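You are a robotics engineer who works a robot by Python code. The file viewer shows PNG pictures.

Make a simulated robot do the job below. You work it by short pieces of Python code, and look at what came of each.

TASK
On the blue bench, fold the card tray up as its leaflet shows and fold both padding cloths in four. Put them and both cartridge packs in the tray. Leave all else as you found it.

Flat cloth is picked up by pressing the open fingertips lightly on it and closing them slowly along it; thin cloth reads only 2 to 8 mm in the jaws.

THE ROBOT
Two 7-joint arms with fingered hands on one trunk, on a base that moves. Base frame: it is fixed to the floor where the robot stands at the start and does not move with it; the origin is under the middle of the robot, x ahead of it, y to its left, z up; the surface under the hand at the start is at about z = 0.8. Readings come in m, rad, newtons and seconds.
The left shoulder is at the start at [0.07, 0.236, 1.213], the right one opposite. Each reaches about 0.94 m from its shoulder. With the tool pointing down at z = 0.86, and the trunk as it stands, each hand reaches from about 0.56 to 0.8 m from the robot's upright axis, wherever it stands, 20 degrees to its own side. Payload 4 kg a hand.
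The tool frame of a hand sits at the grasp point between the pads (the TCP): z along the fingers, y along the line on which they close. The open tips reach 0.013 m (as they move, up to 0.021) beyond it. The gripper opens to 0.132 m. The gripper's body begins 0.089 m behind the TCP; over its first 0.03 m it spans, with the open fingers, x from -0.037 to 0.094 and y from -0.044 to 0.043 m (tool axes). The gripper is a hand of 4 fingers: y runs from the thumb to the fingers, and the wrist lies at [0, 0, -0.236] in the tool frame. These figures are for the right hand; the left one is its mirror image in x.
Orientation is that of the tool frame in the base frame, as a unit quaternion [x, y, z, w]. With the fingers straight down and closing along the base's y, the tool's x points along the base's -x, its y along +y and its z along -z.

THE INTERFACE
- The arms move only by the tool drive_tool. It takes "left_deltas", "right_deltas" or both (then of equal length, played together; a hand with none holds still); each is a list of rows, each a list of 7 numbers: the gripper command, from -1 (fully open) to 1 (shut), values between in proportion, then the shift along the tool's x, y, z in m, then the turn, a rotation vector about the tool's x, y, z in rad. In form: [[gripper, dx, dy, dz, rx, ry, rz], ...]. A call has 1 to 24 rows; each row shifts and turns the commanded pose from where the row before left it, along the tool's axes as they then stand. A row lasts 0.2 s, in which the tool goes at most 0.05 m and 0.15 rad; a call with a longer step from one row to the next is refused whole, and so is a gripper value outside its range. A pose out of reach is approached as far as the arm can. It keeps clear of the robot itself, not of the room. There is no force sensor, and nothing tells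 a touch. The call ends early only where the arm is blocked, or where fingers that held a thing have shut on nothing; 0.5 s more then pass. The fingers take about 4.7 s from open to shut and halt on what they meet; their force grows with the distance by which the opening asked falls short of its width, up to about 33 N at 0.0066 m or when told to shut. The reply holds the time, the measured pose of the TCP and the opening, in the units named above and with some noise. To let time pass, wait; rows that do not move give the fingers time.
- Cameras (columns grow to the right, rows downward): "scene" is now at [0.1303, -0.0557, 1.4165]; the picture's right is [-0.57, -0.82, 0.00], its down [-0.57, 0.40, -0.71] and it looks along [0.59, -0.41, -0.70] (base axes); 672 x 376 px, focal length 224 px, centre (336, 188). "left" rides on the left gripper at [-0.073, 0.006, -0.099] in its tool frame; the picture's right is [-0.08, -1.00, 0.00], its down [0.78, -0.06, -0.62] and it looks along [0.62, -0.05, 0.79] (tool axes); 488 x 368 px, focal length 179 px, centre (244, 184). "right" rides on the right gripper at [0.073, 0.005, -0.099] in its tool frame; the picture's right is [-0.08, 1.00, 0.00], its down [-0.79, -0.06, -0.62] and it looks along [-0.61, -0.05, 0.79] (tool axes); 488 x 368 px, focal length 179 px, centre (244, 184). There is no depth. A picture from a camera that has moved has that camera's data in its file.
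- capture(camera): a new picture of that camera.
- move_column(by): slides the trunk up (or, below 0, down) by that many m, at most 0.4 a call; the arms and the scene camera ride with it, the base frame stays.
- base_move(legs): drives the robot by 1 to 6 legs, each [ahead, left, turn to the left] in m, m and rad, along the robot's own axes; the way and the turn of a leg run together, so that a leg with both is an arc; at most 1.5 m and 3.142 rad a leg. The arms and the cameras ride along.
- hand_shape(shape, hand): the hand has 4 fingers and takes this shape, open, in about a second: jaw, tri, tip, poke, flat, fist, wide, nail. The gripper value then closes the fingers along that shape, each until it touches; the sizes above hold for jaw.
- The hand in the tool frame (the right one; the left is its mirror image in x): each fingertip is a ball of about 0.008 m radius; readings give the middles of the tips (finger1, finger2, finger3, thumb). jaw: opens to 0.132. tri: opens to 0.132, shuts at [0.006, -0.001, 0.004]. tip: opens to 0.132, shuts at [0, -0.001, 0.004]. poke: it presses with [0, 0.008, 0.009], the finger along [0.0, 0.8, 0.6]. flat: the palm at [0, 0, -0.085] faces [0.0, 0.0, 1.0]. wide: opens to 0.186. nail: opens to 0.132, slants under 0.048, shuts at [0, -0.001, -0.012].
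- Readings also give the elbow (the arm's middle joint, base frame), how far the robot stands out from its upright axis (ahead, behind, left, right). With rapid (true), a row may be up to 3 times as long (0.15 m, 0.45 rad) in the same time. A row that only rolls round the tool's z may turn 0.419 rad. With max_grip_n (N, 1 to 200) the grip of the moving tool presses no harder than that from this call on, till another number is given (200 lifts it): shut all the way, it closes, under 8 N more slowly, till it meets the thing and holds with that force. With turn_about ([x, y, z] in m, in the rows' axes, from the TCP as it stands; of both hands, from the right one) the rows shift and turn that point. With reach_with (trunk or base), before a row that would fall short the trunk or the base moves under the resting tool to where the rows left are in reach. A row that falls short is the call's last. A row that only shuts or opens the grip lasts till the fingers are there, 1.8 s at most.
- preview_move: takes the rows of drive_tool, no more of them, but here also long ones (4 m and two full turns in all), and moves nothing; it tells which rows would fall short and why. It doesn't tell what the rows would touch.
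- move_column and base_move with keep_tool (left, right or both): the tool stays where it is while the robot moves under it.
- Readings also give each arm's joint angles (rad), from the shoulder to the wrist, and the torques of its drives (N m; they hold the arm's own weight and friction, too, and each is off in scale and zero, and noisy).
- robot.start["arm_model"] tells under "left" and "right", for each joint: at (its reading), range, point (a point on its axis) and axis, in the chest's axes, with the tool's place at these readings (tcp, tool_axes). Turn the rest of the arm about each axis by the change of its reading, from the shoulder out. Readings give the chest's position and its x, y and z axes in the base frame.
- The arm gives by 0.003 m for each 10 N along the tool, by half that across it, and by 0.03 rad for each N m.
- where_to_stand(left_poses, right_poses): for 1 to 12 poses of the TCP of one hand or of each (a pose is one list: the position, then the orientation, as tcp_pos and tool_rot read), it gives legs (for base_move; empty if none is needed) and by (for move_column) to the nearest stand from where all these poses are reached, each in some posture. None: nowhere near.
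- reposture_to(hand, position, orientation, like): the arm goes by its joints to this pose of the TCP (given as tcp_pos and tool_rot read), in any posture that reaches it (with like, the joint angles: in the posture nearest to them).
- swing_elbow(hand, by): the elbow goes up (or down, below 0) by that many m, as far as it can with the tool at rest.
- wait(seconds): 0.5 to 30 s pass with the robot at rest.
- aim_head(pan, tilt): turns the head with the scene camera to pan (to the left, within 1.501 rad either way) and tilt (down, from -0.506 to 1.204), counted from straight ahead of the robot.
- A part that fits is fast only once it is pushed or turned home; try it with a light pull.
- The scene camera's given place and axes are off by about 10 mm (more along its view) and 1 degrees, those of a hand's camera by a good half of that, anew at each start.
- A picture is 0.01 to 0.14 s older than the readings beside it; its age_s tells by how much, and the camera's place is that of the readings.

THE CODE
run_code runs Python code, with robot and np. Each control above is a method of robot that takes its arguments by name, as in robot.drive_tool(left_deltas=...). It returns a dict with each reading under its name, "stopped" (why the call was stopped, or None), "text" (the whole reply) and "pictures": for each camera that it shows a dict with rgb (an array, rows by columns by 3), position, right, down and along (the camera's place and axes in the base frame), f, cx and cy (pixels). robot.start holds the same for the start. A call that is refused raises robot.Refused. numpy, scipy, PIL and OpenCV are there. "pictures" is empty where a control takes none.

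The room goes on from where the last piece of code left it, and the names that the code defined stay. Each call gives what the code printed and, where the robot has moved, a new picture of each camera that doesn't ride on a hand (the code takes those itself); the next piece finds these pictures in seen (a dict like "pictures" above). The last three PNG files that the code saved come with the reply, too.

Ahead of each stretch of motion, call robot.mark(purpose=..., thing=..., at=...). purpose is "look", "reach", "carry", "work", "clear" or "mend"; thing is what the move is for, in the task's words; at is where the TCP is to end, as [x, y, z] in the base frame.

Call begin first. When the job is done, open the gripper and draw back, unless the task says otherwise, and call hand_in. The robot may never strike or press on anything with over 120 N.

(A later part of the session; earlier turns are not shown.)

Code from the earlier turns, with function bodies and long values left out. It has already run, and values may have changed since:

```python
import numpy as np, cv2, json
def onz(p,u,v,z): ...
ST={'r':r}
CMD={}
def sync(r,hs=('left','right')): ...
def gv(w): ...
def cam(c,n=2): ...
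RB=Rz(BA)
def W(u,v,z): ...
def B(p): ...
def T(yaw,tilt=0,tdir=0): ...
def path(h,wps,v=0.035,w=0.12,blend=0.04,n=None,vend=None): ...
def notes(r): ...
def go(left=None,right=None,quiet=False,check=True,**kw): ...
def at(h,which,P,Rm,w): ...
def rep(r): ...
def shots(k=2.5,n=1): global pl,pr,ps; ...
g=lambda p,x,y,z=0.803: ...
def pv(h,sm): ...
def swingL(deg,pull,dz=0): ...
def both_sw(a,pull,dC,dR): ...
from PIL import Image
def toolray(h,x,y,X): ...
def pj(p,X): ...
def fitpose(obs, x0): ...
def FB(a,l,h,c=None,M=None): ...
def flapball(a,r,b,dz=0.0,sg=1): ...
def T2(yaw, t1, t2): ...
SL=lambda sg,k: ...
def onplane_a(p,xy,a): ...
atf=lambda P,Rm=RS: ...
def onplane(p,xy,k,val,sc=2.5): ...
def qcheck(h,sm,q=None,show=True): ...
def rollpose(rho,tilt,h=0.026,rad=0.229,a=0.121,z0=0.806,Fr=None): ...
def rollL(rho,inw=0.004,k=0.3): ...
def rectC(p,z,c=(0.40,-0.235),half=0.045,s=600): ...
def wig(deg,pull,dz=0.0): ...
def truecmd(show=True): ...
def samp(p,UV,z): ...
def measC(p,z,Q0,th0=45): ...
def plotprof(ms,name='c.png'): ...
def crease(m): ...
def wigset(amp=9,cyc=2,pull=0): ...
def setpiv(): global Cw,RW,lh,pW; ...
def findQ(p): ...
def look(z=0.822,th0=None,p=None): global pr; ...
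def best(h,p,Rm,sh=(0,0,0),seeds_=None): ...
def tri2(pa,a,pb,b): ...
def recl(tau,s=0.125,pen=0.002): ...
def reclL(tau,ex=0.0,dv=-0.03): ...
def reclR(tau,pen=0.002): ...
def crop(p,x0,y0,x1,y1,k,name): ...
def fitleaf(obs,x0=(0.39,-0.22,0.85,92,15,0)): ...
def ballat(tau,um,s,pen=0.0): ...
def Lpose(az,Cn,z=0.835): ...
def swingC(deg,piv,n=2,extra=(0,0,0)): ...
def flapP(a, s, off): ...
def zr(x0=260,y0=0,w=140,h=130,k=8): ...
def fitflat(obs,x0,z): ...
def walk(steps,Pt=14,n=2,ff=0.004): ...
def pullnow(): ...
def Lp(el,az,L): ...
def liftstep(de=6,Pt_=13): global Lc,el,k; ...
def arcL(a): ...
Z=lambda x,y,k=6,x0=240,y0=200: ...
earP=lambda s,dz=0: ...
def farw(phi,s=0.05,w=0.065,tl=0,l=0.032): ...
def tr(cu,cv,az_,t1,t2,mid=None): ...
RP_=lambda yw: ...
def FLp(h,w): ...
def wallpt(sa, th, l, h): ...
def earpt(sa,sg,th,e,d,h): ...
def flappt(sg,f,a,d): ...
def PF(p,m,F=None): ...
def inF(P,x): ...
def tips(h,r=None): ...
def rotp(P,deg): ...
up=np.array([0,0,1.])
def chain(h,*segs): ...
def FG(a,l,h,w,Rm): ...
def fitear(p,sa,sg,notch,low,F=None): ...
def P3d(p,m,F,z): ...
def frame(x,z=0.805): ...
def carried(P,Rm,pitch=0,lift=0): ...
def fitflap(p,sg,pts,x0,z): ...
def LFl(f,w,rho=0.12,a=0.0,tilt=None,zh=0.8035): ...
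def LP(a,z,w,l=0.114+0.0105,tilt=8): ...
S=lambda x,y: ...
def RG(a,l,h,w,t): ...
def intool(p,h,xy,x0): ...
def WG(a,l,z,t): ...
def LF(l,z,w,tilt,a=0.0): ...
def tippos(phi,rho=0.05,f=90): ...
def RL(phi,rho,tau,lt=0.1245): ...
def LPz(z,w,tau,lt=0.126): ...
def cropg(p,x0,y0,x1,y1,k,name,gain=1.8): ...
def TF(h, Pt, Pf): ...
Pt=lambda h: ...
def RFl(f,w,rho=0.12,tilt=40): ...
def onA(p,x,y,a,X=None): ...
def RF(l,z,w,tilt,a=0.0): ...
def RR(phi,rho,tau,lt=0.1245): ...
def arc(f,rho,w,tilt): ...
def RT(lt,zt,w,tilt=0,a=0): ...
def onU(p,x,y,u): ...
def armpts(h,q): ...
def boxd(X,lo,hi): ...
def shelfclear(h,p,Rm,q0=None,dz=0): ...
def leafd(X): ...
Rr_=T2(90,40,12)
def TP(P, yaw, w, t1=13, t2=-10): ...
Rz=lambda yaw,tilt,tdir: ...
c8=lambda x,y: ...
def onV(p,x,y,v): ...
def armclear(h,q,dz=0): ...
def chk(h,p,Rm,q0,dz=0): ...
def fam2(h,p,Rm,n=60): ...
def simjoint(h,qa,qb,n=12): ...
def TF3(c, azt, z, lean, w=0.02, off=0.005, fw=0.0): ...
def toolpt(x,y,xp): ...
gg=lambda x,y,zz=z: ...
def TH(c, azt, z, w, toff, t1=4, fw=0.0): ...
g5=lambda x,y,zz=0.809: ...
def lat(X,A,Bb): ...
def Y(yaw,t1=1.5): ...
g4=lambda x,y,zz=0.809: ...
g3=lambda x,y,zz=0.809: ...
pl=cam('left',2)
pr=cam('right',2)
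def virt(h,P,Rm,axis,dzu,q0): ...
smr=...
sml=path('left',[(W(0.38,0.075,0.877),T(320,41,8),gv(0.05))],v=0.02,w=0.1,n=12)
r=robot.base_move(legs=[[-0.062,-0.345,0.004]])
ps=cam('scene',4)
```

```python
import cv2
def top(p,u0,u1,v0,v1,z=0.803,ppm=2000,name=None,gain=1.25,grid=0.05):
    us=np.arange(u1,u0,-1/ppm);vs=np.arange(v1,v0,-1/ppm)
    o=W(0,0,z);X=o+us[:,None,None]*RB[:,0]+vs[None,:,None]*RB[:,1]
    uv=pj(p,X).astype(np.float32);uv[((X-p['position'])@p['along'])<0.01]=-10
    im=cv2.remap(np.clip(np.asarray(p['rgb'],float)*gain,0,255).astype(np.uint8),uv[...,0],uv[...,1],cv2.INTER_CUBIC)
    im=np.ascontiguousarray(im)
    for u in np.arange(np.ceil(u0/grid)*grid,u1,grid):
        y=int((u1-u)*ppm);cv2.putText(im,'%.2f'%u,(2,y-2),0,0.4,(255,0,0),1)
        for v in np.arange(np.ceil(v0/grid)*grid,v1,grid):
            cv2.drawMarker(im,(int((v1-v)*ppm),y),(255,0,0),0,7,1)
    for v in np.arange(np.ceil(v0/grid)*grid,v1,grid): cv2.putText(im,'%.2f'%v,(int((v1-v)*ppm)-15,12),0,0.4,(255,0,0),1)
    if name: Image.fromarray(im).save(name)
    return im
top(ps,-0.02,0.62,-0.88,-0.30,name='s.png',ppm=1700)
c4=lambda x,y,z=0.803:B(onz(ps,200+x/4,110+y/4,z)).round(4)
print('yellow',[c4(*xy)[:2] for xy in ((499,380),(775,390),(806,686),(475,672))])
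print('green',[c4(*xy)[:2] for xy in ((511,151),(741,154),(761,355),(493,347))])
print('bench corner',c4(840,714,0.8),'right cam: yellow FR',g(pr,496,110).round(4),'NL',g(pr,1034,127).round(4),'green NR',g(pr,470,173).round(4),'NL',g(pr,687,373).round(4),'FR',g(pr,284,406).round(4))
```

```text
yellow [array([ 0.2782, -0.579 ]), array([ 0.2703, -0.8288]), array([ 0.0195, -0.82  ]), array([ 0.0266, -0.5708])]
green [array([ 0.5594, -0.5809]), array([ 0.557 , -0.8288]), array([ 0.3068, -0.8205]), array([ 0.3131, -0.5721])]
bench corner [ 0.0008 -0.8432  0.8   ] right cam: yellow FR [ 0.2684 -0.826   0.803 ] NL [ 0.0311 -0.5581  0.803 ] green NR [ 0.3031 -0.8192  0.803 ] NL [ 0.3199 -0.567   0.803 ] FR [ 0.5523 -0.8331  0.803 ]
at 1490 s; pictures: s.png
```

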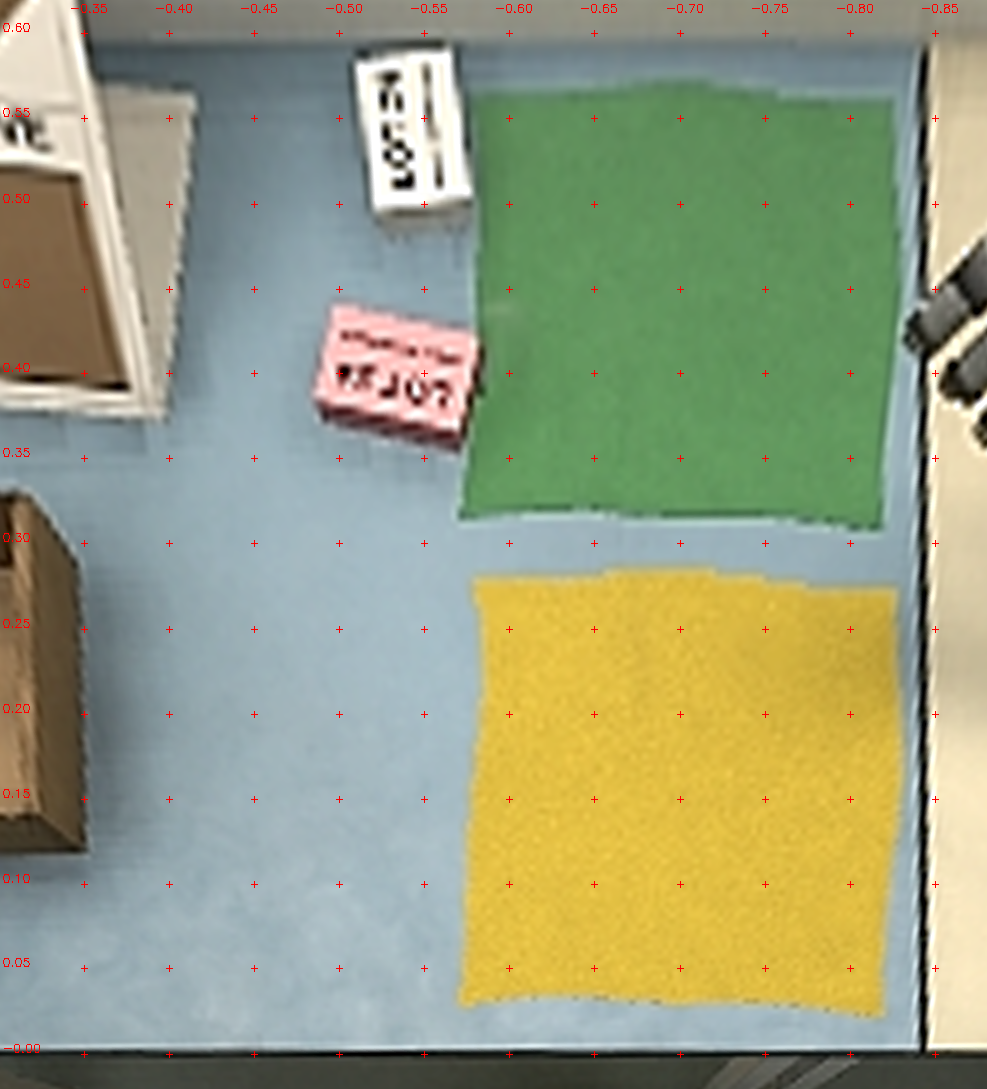

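```python
Rc=T2(178.2,0,0);w0=0.05
eu=np.array([np.cos(np.radians(-1.8)),np.sin(np.radians(-1.8))]);ev=np.array([-eu[1],eu[0]])
FLc=np.array([0.278,-0.579]);FRc=np.array([0.2695,-0.828])
tl=FLc-0.008*eu-0.030*ev;tr=FRc-0.008*eu+0.030*ev
eL=at('left','thumb',W(*tl,0.835),Rc,w0);eR=at('right','thumb',W(*tr,0.835),Rc,w0)
sml=path('left',[(W(0.28,-0.40,0.965),T(270,28,-15),gv(w0)),(W(0.245,-0.55,0.90),T(205,10,-40),gv(w0)),eL],v=0.03,w=0.13,blend=0.05)
smr=path('right',[(W(0.245,-0.81,0.92),T(168,8,80),gv(w0)),eR],v=0.03,blend=0.04,n=len(sml))
print(len(sml),pv('left',sml),pv('right',smr))
q=np.array(ST['r']['left_joint angles'])
for s in sml: q,cl,P,er=chk('left',s[0],s[1],q)
print(q.round(2),P[3].round(2),er)
```

```text
22 every row is in reach every row is in reach
[ 1.12  0.18 -1.51  1.31 -1.42 -0.42 -0.52] [ 0.12 -0.35  1.2 ] 1.1797130452419465e-05
at 1490 s; pictures: scene
```

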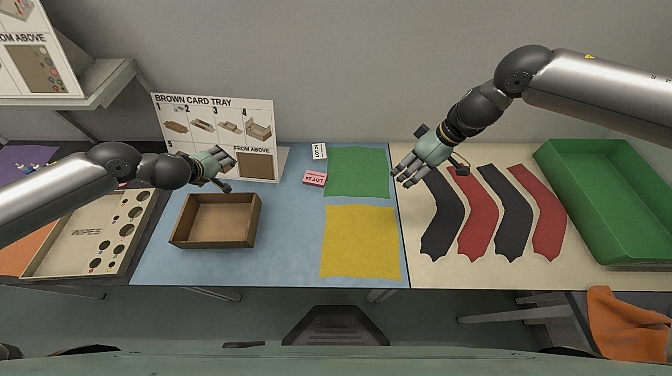

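```python
robot.mark(purpose='reach',thing='yellow padding cloth, far corners',at=list(map(float,eL[0])))
r=go(left=sml,right=smr,quiet=True);rep(r);rl0=r;r00=r;print(r['left_joint angles'],r['right_joint angles'])
shots(n=3);ps=cam('scene',2);crop(ps,230,120,480,310,5,'s.png')
```

```text
l at [ 0.2348 -0.6076  0.8386] err [ 0.2  0.  -0.4] F [  3.6   1.2 -14.9] tip 0.0 | r at [ 0.2285 -0.797   0.8381] err [ 0.5 -0.3 -0.9] F [ 1.   2.  -3.2] tip 0.0 |  None
[1.307, 0.164, -1.815, 1.391, -1.243, -0.209, -0.391] [1.384, 0.585, -1.932, 1.672, -1.121, -0.206, -0.457]
at 1495 s; pictures: scene, r.png, l.png, s.png
```

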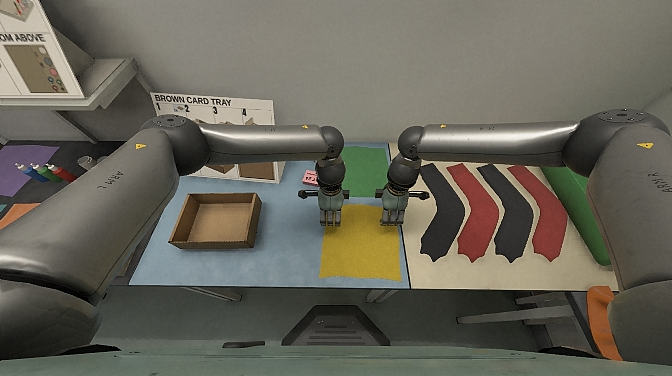

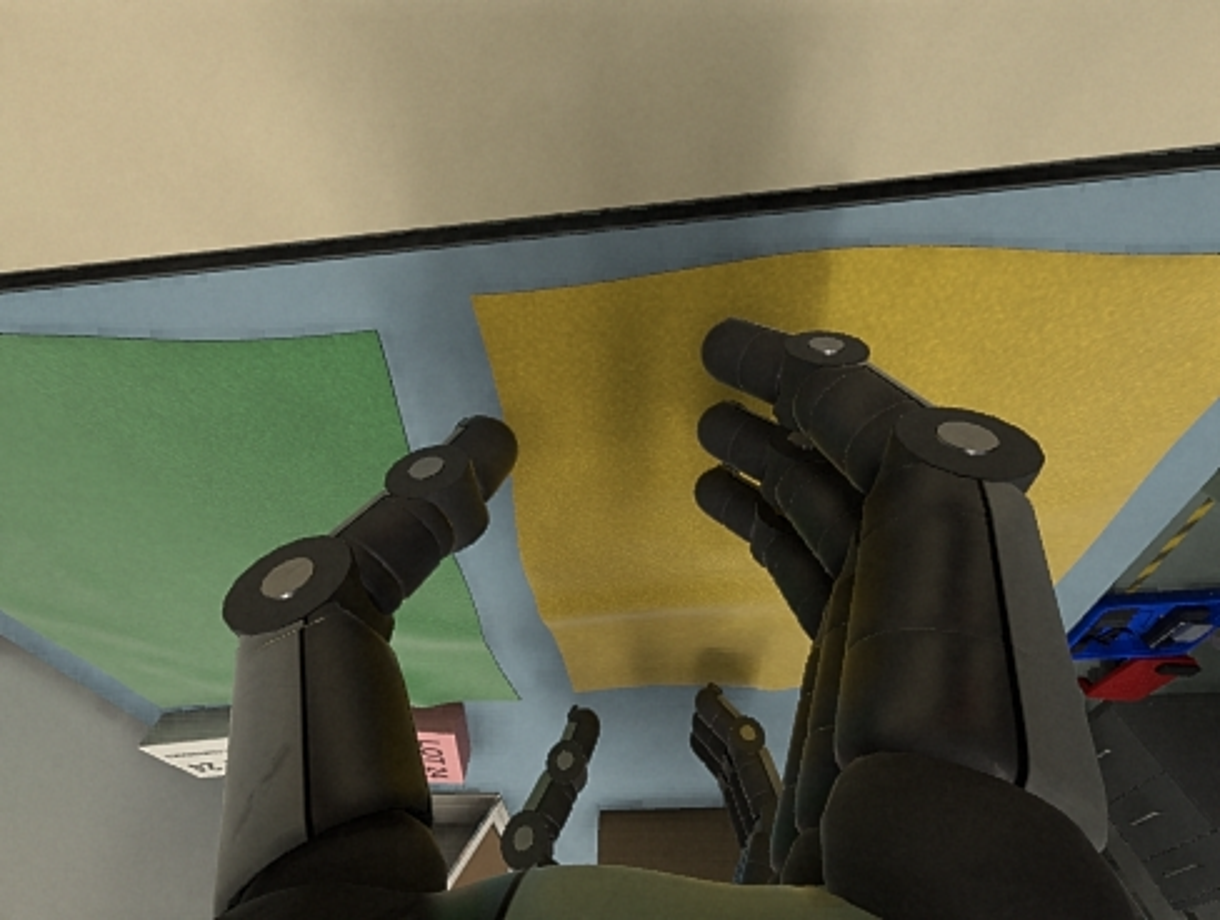

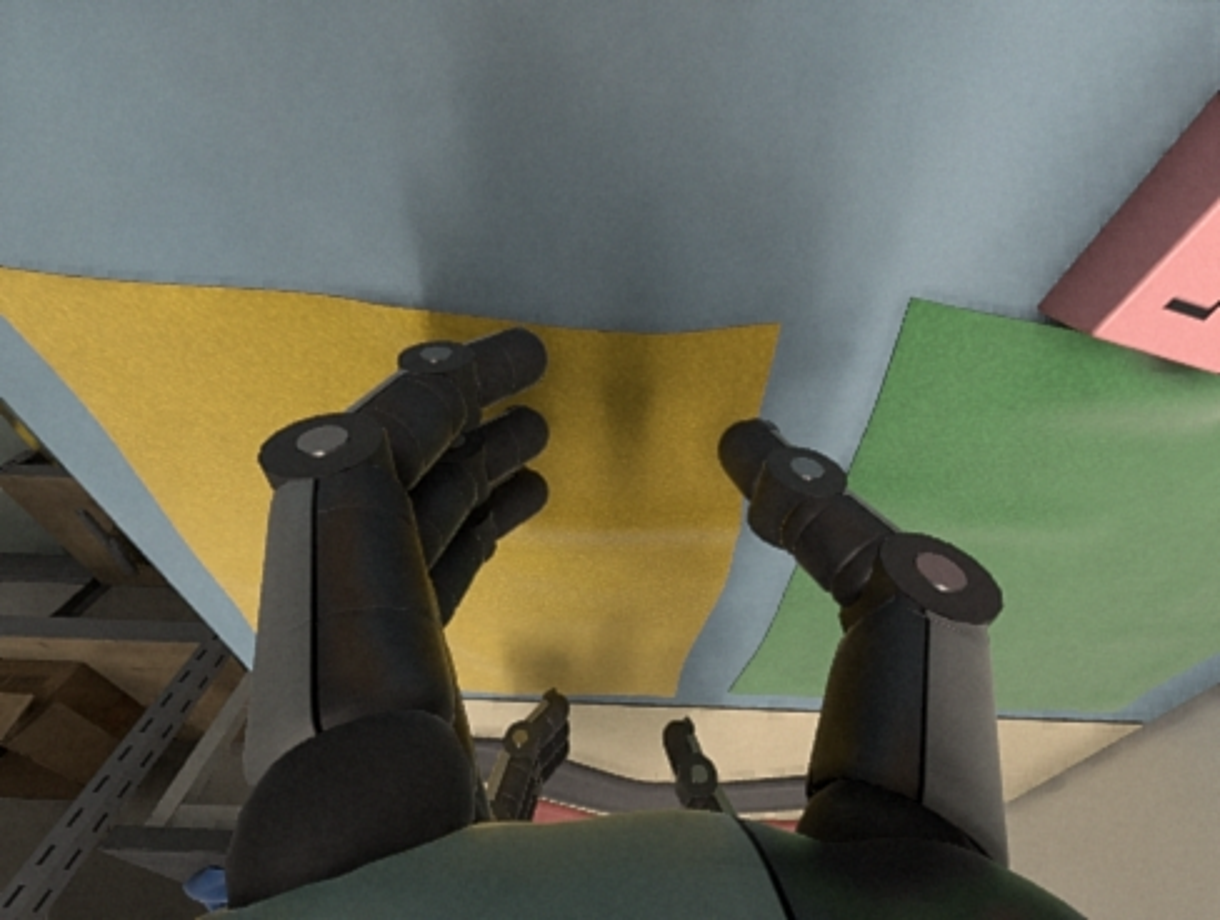

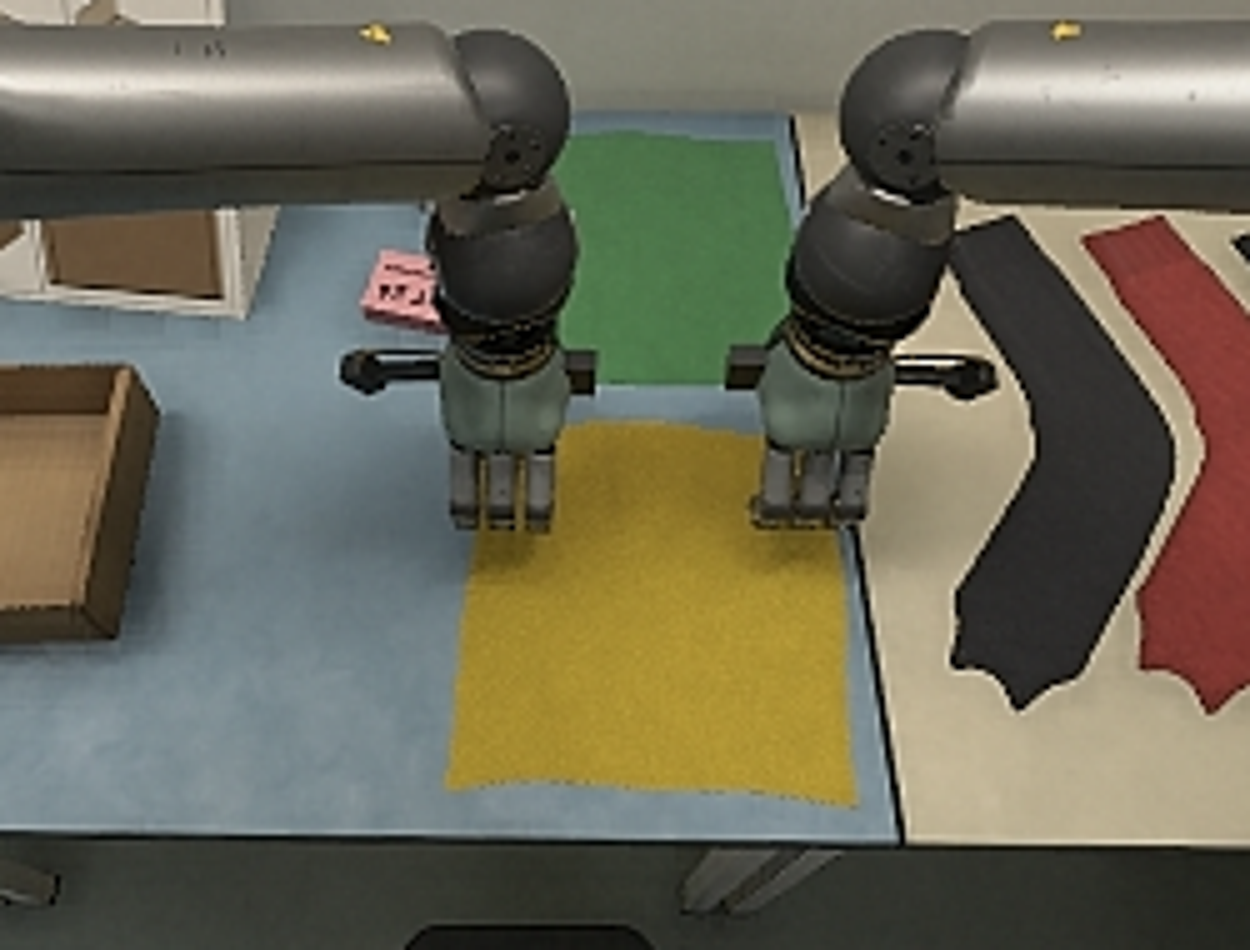

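```python
FLl=g(pl,780,324,0.804)[:2];FRr=g(pr,471,296,0.801)[:2];print(FLl.round(4),FRr.round(4),'edge pts',g(pl,762,415,0.804).round(4),g(pr,503,410,0.801).round(4))
tl=FLl-0.007*eu-0.031*ev;tr=FRr-0.007*eu+0.029*ev
def both(tl,tr,zl,zr,w,n,**kw):
    eL=at('left','thumb',W(*tl,zl),Rc,w);eR=at('right','thumb',W(*tr,zr),Rc,w)
    r=go(left=path('left',[eL],n=n),right=path('right',[eR],n=n),quiet=True,**kw);rep(r);return r
robot.mark(purpose='work',thing='yellow padding cloth (fold in half)',at=list(map(float,W(*tl,0.815))))
r=both(tl,tr,0.8125,0.810,w0,5)
for h in ('left','right'):print([B(x).round(4) for x in tips(h)])
shots(n=2)
```

```text
[ 0.2793 -0.5819] [ 0.2663 -0.8305] edge pts [ 0.2814 -0.6144  0.804 ] [ 0.2679 -0.7904  0.801 ]
l at [ 0.2371 -0.6116  0.8171] err [ 0.2 -0.1  0.6] F [0.4 0.5 1.8] tip 0.0 | r at [ 0.2264 -0.8006  0.8135] err [ 0.7 -0.3 -0.5] F [0.3 0.1 0.7] tip 0.0 |  None
[array([ 0.2045, -0.5886,  0.8123]), array([ 0.2049, -0.611 ,  0.8115]), array([ 0.2037, -0.6329,  0.8121]), array([ 0.2707, -0.612 ,  0.8143])]
[array([ 0.1925, -0.8229,  0.8089]), array([ 0.1927, -0.8   ,  0.8089]), array([ 0.1947, -0.7767,  0.8087]), array([ 0.2609, -0.8015,  0.81  ])]
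at 1497 s; pictures: scene, r.png, l.png
```

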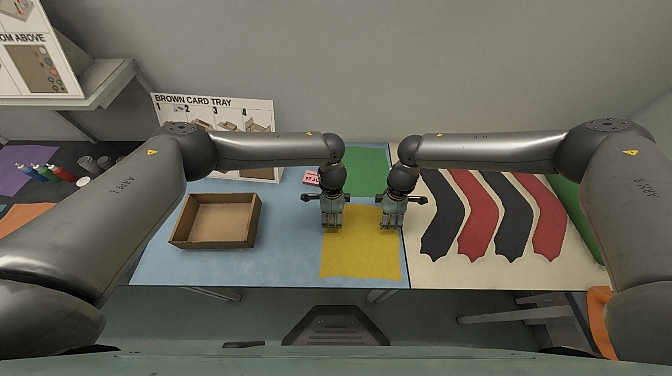

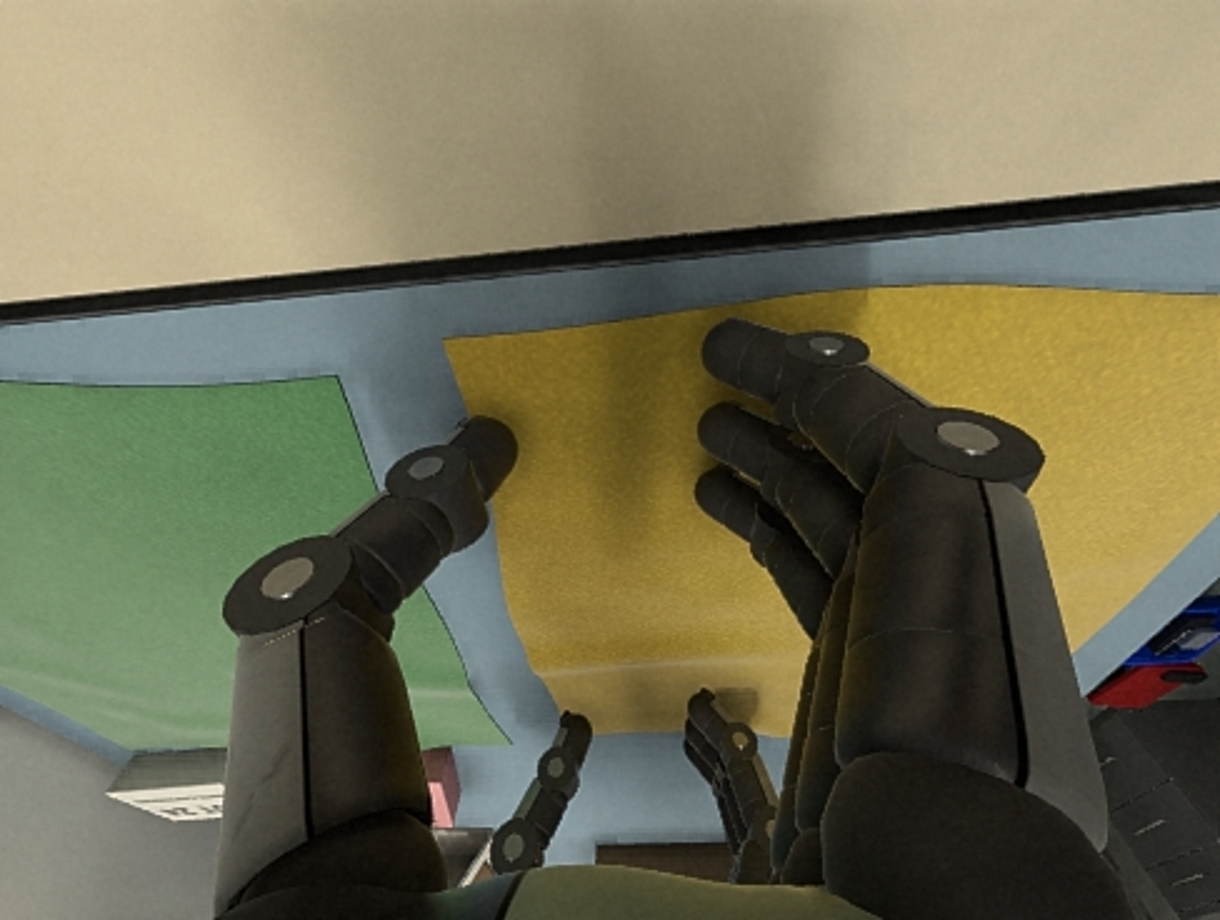

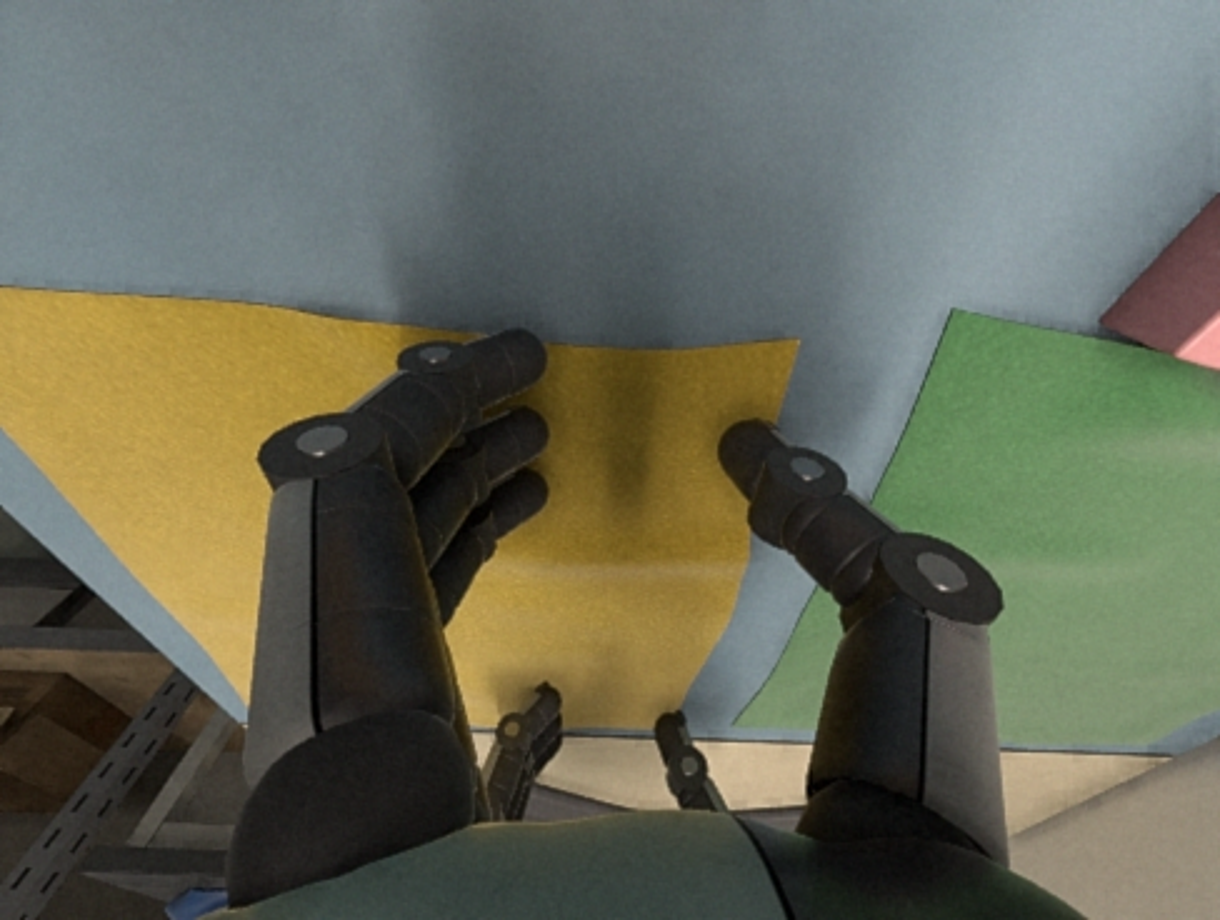

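```python
Rc=T2(178.2,1.5,0)
r=both(tl,tr,0.8100,0.8065,w0,2,max_grip_n=12)
for h in ('left','right'):print([B(x).round(4) for x in tips(h)])
```

```text
l at [ 0.2374 -0.6115  0.8175] err [0.4 0.1 2.6] F [ 0.3 -0.1  4. ] tip 0.0 | r at [ 0.2262 -0.7999  0.8122] err [0.3 0.4 0.8] F [0.4 0.8 2.8] tip 1.0 |  None
[array([ 0.2047, -0.5885,  0.8132]), array([ 0.2051, -0.6108,  0.8124]), array([ 0.2039, -0.6328,  0.8131]), array([ 0.2709, -0.6119,  0.8142])]
[array([ 0.1922, -0.8222,  0.8084]), array([ 0.1924, -0.7993,  0.8084]), array([ 0.1953, -0.7751,  0.8079]), array([ 0.2609, -0.8015,  0.8088])]
at 1497 s; pictures: scene
```

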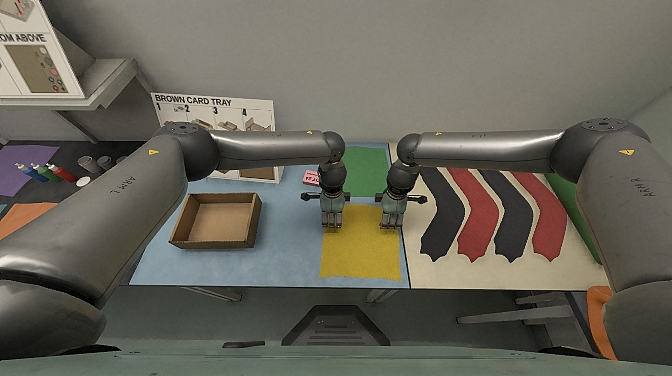

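```python
pL,RL_=CMD['left'];pR,RR_=CMD['right'];pR=pR-0.0008*up
gs=np.linspace(gv(w0),1,11)[1:]
r=go(left=[(pL,RL_,x) for x in gs]+[(pL,RL_,1.0)],right=[(pR,RR_,x) for x in gs]+[(pR,RR_,1.0)],quiet=True,max_grip_n=12);rep(r)
print(r['left_gripper_width'],r['right_gripper_width'],notes(r))
shots(n=2);ps=cam('scene',2);crop(ps,280,160,450,300,6,'s.png')
```

```text
l at [ 0.2373 -0.6121  0.8159] err [ 0.3 -0.5  1. ] F [1.3 0.1 1. ] tip 27.1 | r at [ 0.2263 -0.8006  0.811 ] err [ 0.4 -0.3  0.4] F [0.5 0.7 0.3] tip 28.1 |  None
0.006 0.0075 ["left joints allow a turn about the tool's z of: [2.967, -3.665]", "right joints allow a turn about the tool's z of: [3.665, -2.793]"]
at 1501 s; pictures: scene, r.png, l.png, s.png
```

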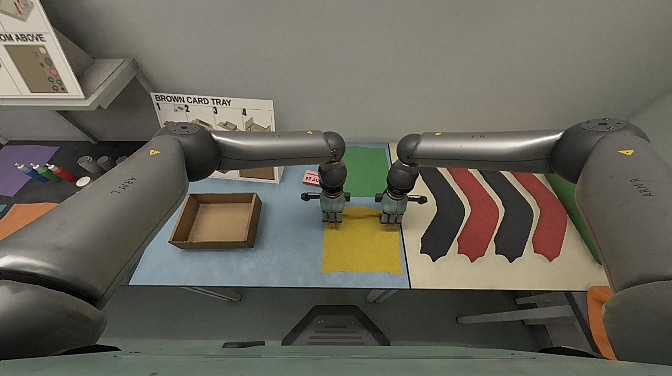

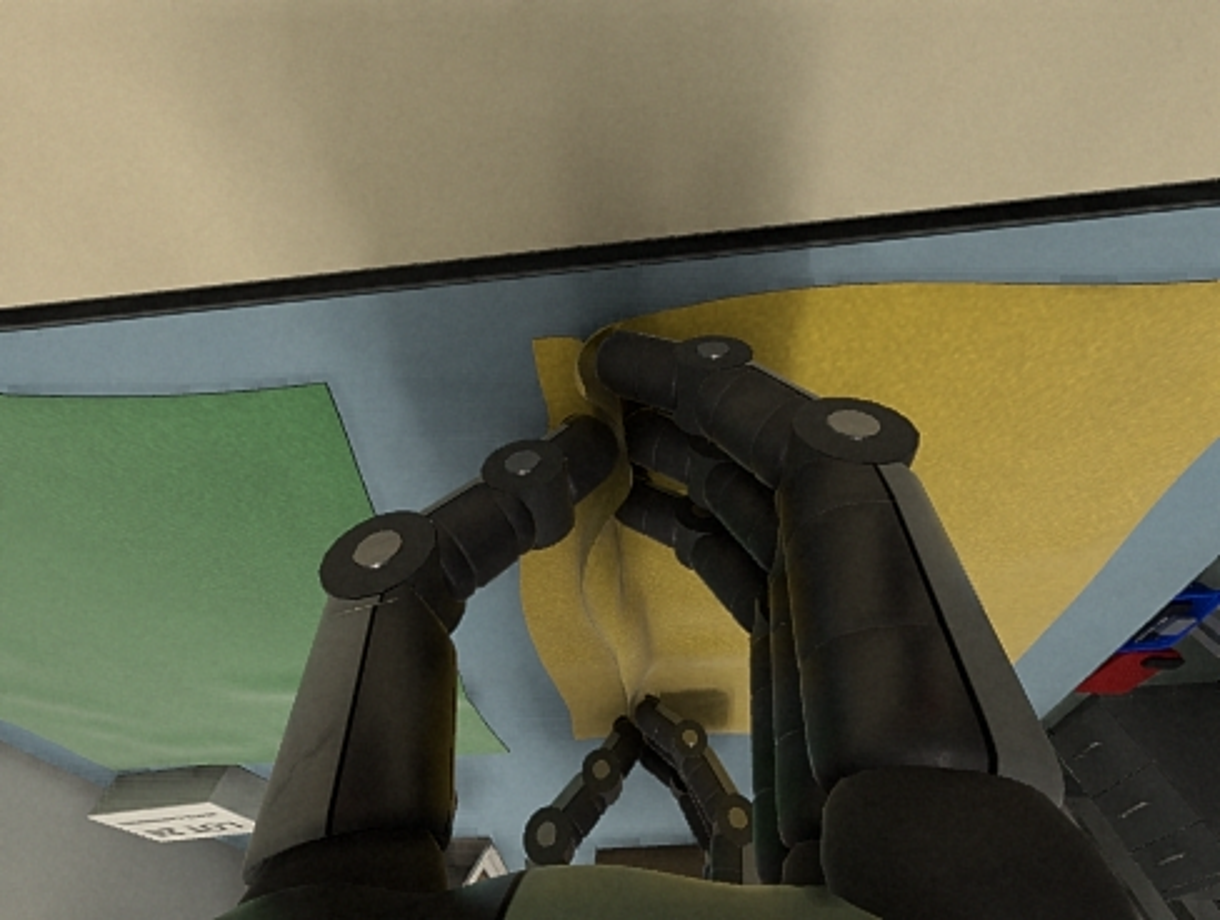

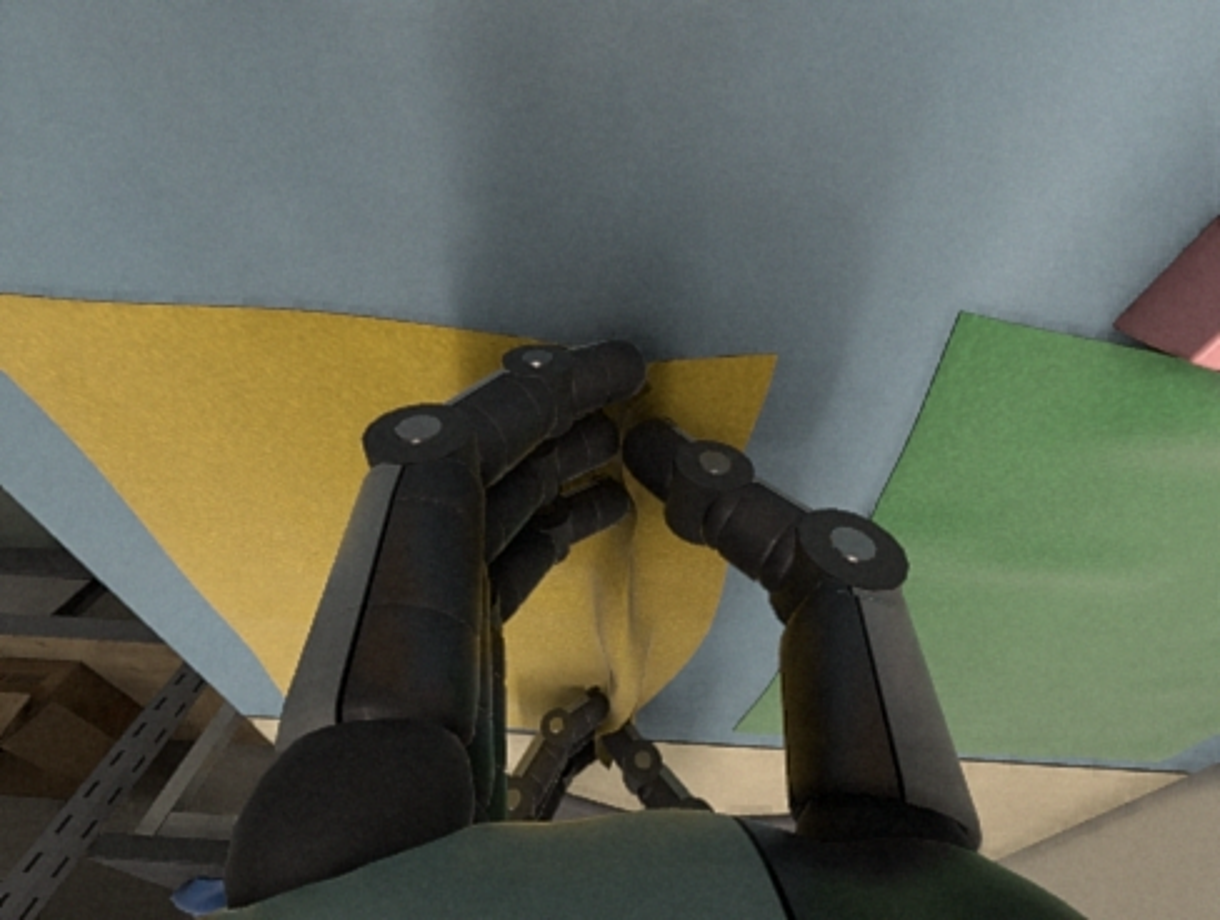

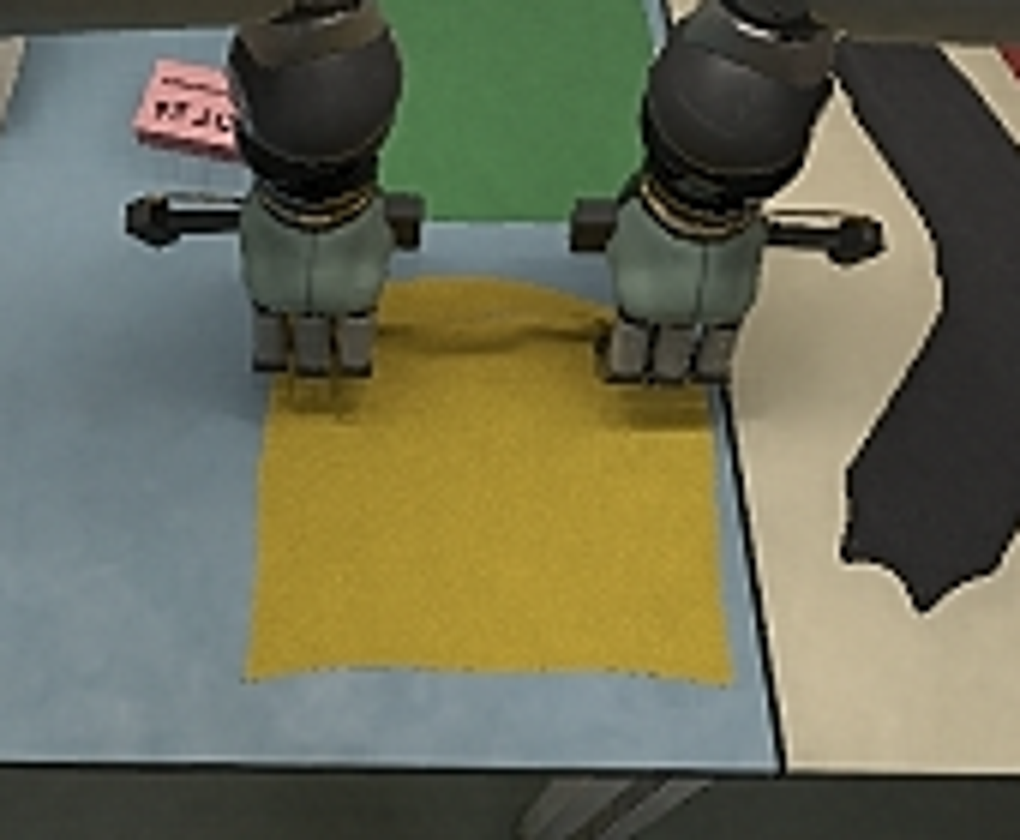

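```python
top(ps,-0.02,0.34,-0.88,-0.52,name='s.png',ppm=2500)
pL,_=CMD['left'];pR,_=CMD['right'];pL0,pR0=pL.copy(),pR.copy()
EU=RB@np.r_[eu,0]
def arcrows(p0_,pts,Rm,h,n): return path(h,[(p0_+du*EU+dz*up,Rm,1.0) for du,dz in pts],n=n,blend=0.02)
pts=[(-0.003,0.025),(-0.015,0.055)]
r=go(left=arcrows(pL0,pts,Rc,'left',6),right=arcrows(pR0,pts,Rc,'right',6),quiet=True);rep(r)
print(r['left_gripper_width'],r['right_gripper_width'])
shots(n=2);ps=cam('scene',2);crop(ps,280,160,450,300,6,'s.png')
```

```text
l at [ 0.2221 -0.6116  0.87  ] err [ 0.1 -0.5  0.1] F [ 0.4 -0.5 -0.4] tip 29.7 | r at [ 0.2123 -0.7993  0.8657] err [1.4 0.4 0.1] F [0.2 0.9 0.1] tip 29.2 |  None
0.0008 0.0021
at 1503 s; pictures: scene, r.png, l.png, s.png
```

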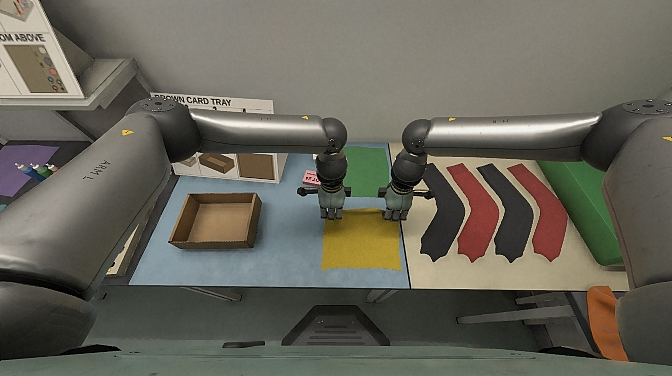

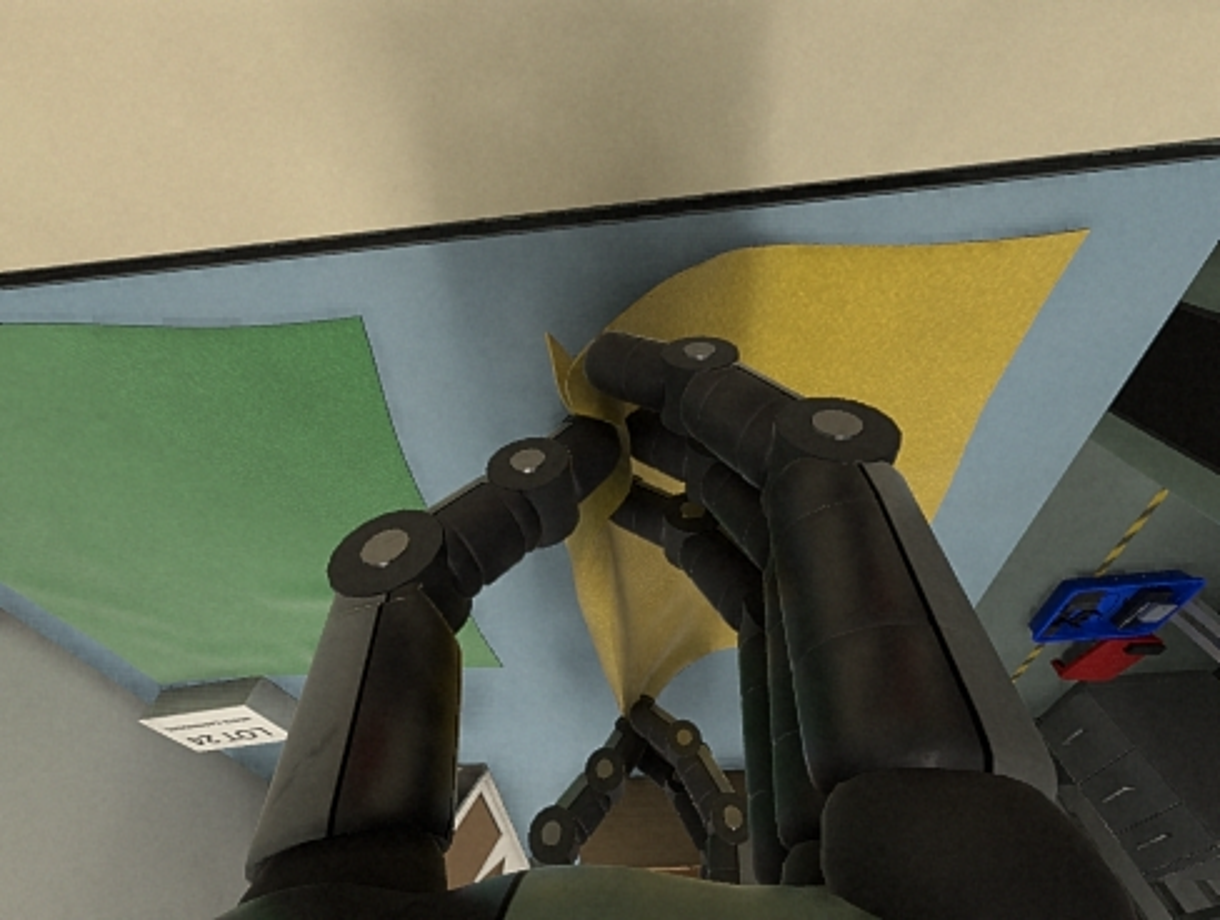

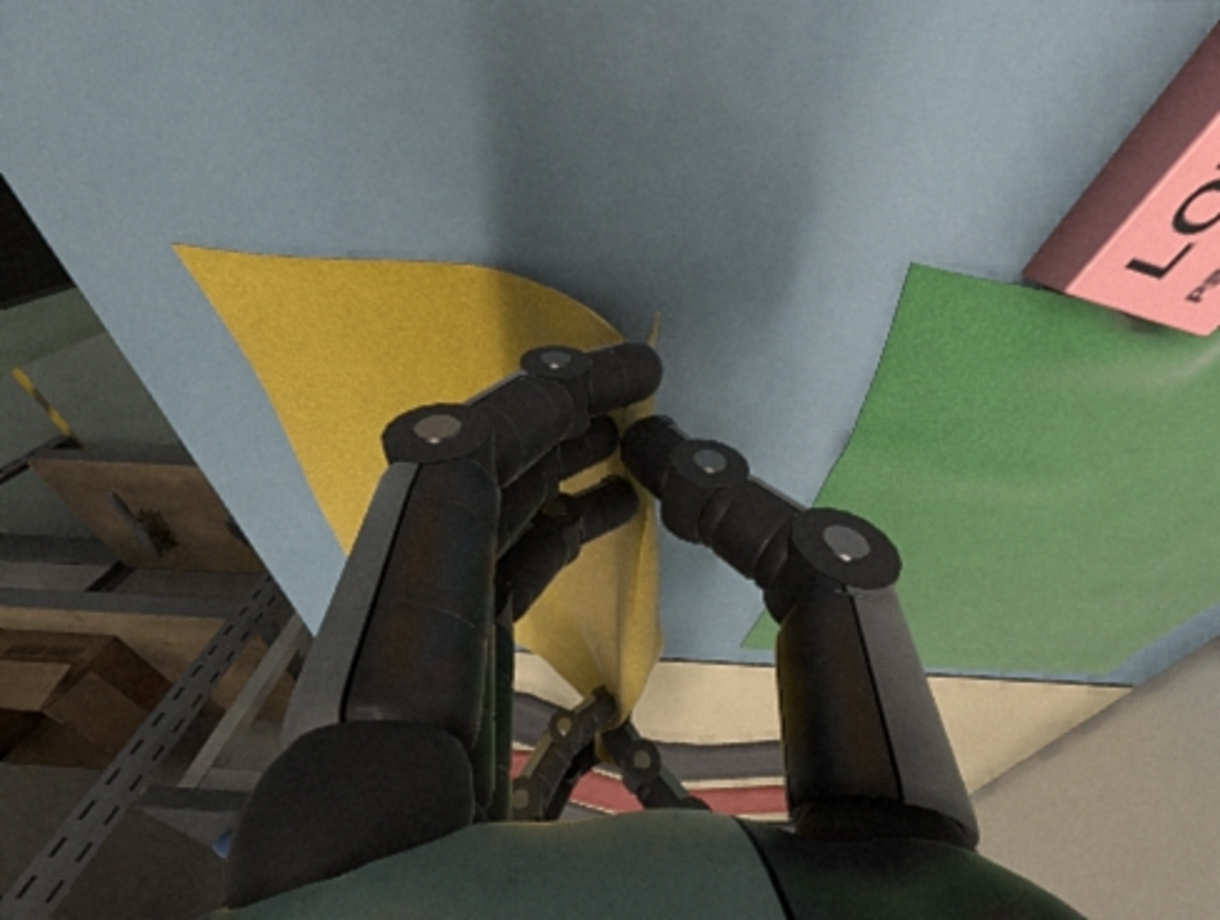

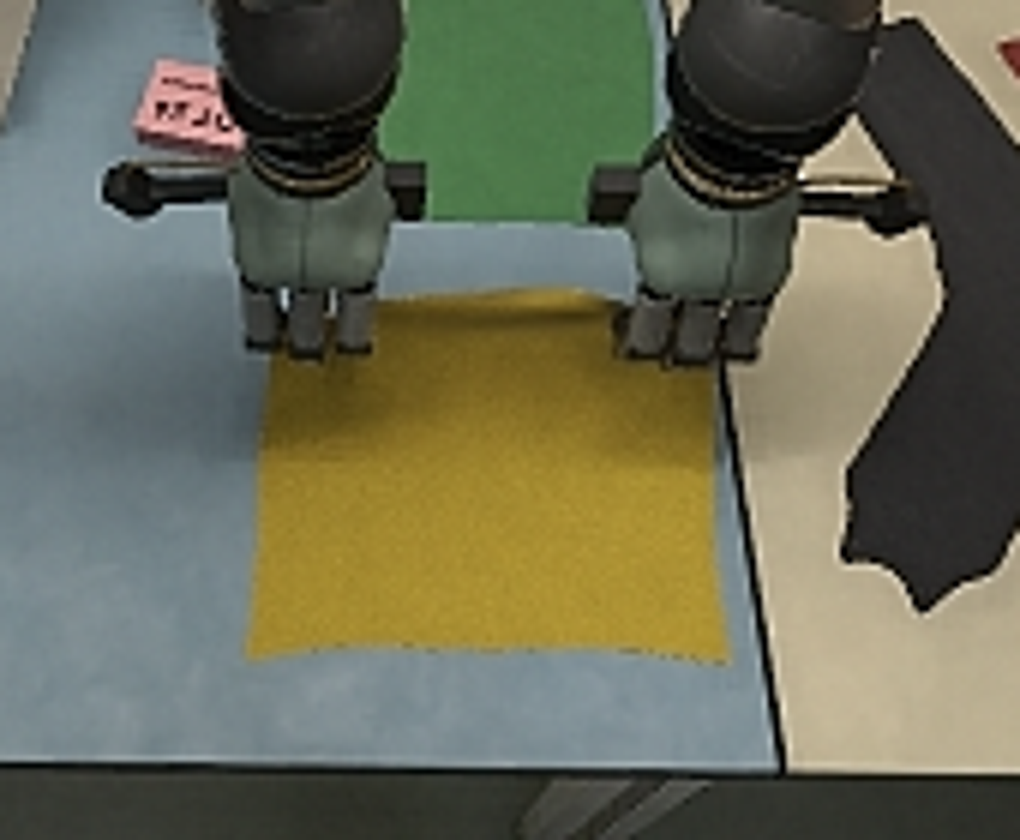

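```python
for xy in ((173,243),(300,258),(400,263),(475,266),(530,281),(580,308),(620,342),(659,312)):print(xy,onV(pl,xy[0]/2.5,xy[1]/2.5,-0.582).round(4),g(pl,*xy,0.804).round(3))
for xy in ((1091,229),(950,243),(800,245),(735,250),(680,275),(640,300),(605,333),(546,332)):print(xy,onV(pr,xy[0]/2.5,xy[1]/2.5,-0.829).round(4),g(pr,*xy,0.801).round(3))
c6=lambda x,y,z=0.803:B(onz(ps,280+x/6,160+y/6,z)).round(4)
print(c6(246,660),c6(732,664),c6(500,650))
```

```text
(173, 243) [ 0.0345 -0.582   0.7794] [ 0.058 -0.576  0.804]
(300, 258) [ 0.0954 -0.582   0.7941] [ 0.102 -0.579  0.804]
(400, 263) [ 0.1342 -0.582   0.7958] [ 0.138 -0.58   0.804]
(475, 266) [ 0.1624 -0.582   0.7961] [ 0.165 -0.58   0.804]
(530, 281) [ 0.1857 -0.582   0.8117] [ 0.184 -0.584  0.804]
(580, 308) [ 0.2052 -0.582   0.8361] [ 0.202 -0.593  0.804]
(620, 342) [ 0.2177 -0.582   0.8598] [ 0.217 -0.606  0.804]
(659, 312) [ 0.2288 -0.582   0.8369] [ 0.231 -0.594  0.804]
(1091, 229) [ 0.0755 -0.829   0.83  ] [ 0.047 -0.819  0.801]
(950, 243) [ 0.1101 -0.829   0.826 ] [ 0.093 -0.821  0.801]
(800, 245) [ 0.1461 -0.829   0.8087] [ 0.143 -0.827  0.801]
(735, 250) [ 0.1657 -0.829   0.8045] [ 0.165 -0.828  0.801]
(680, 275) [ 0.1862 -0.829   0.8222] [ 0.183 -0.822  0.801]
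(640, 300) [ 0.1995 -0.829   0.8387] [ 0.198 -0.815  0.801]
(605, 333) [ 0.2094 -0.829   0.8578] [ 0.212 -0.805  0.801]
(546, 332) [ 0.2246 -0.829   0.8525] [ 0.234 -0.808  0.801]
[ 0.0508 -0.5765  0.803 ] [ 0.0516 -0.8262  0.803 ] [ 0.0572 -0.7075  0.803 ]
at 1503 s; pictures: none, as the robot has not moved
```

```python
def arcB(h,pts,z0,Rm,n,g=1.0,blend=0.03): return path(h,[(W(u,v,z0+dz),Rm,g) for u,v,dz in pts],n=n,blend=blend)
zl,zr=pL0[2],pR0[2]
sml=arcB('left',[(0.195,-0.610,0.074),(0.155,-0.608,0.064),(0.125,-0.606,0.04),(0.113,-0.606,0.016)],zl,Rc,'left' and 14) if False else path('left',[(W(u,v,zl+dz),Rc,1.0) for u,v,dz in [(0.195,-0.610,0.072),(0.155,-0.608,0.062),(0.125,-0.606,0.038),(0.113,-0.606,0.016)]],n=14,blend=0.02)
smr=path('right',[(W(u,v,zr+dz),Rc,1.0) for u,v,dz in [(0.184,-0.798,0.072),(0.143,-0.796,0.062),(0.113,-0.794,0.038),(0.101,-0.794,0.016)]],n=14,blend=0.02)
print(pv('left',sml),pv('right',smr))
r=go(left=sml,right=smr,quiet=True);rep(r);print(r['left_gripper_width'],r['right_gripper_width'])
shots(n=2);ps=cam('scene',2);crop(ps,280,160,450,300,6,'s.png')
```

```text
every row is in reach every row is in reach
l at [ 0.1133 -0.6061  0.8308] err [ 0.3 -0.1 -0.1] F [ 1.3 -0.6  2.6] tip 29.7 | r at [ 0.102  -0.794   0.8264] err [ 1.   0.  -0.2] F [1.9 0.8 4. ] tip 30.7 |  None
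0.0008 0.0021
at 1507 s; pictures: scene, r.png, l.png, s.png
```

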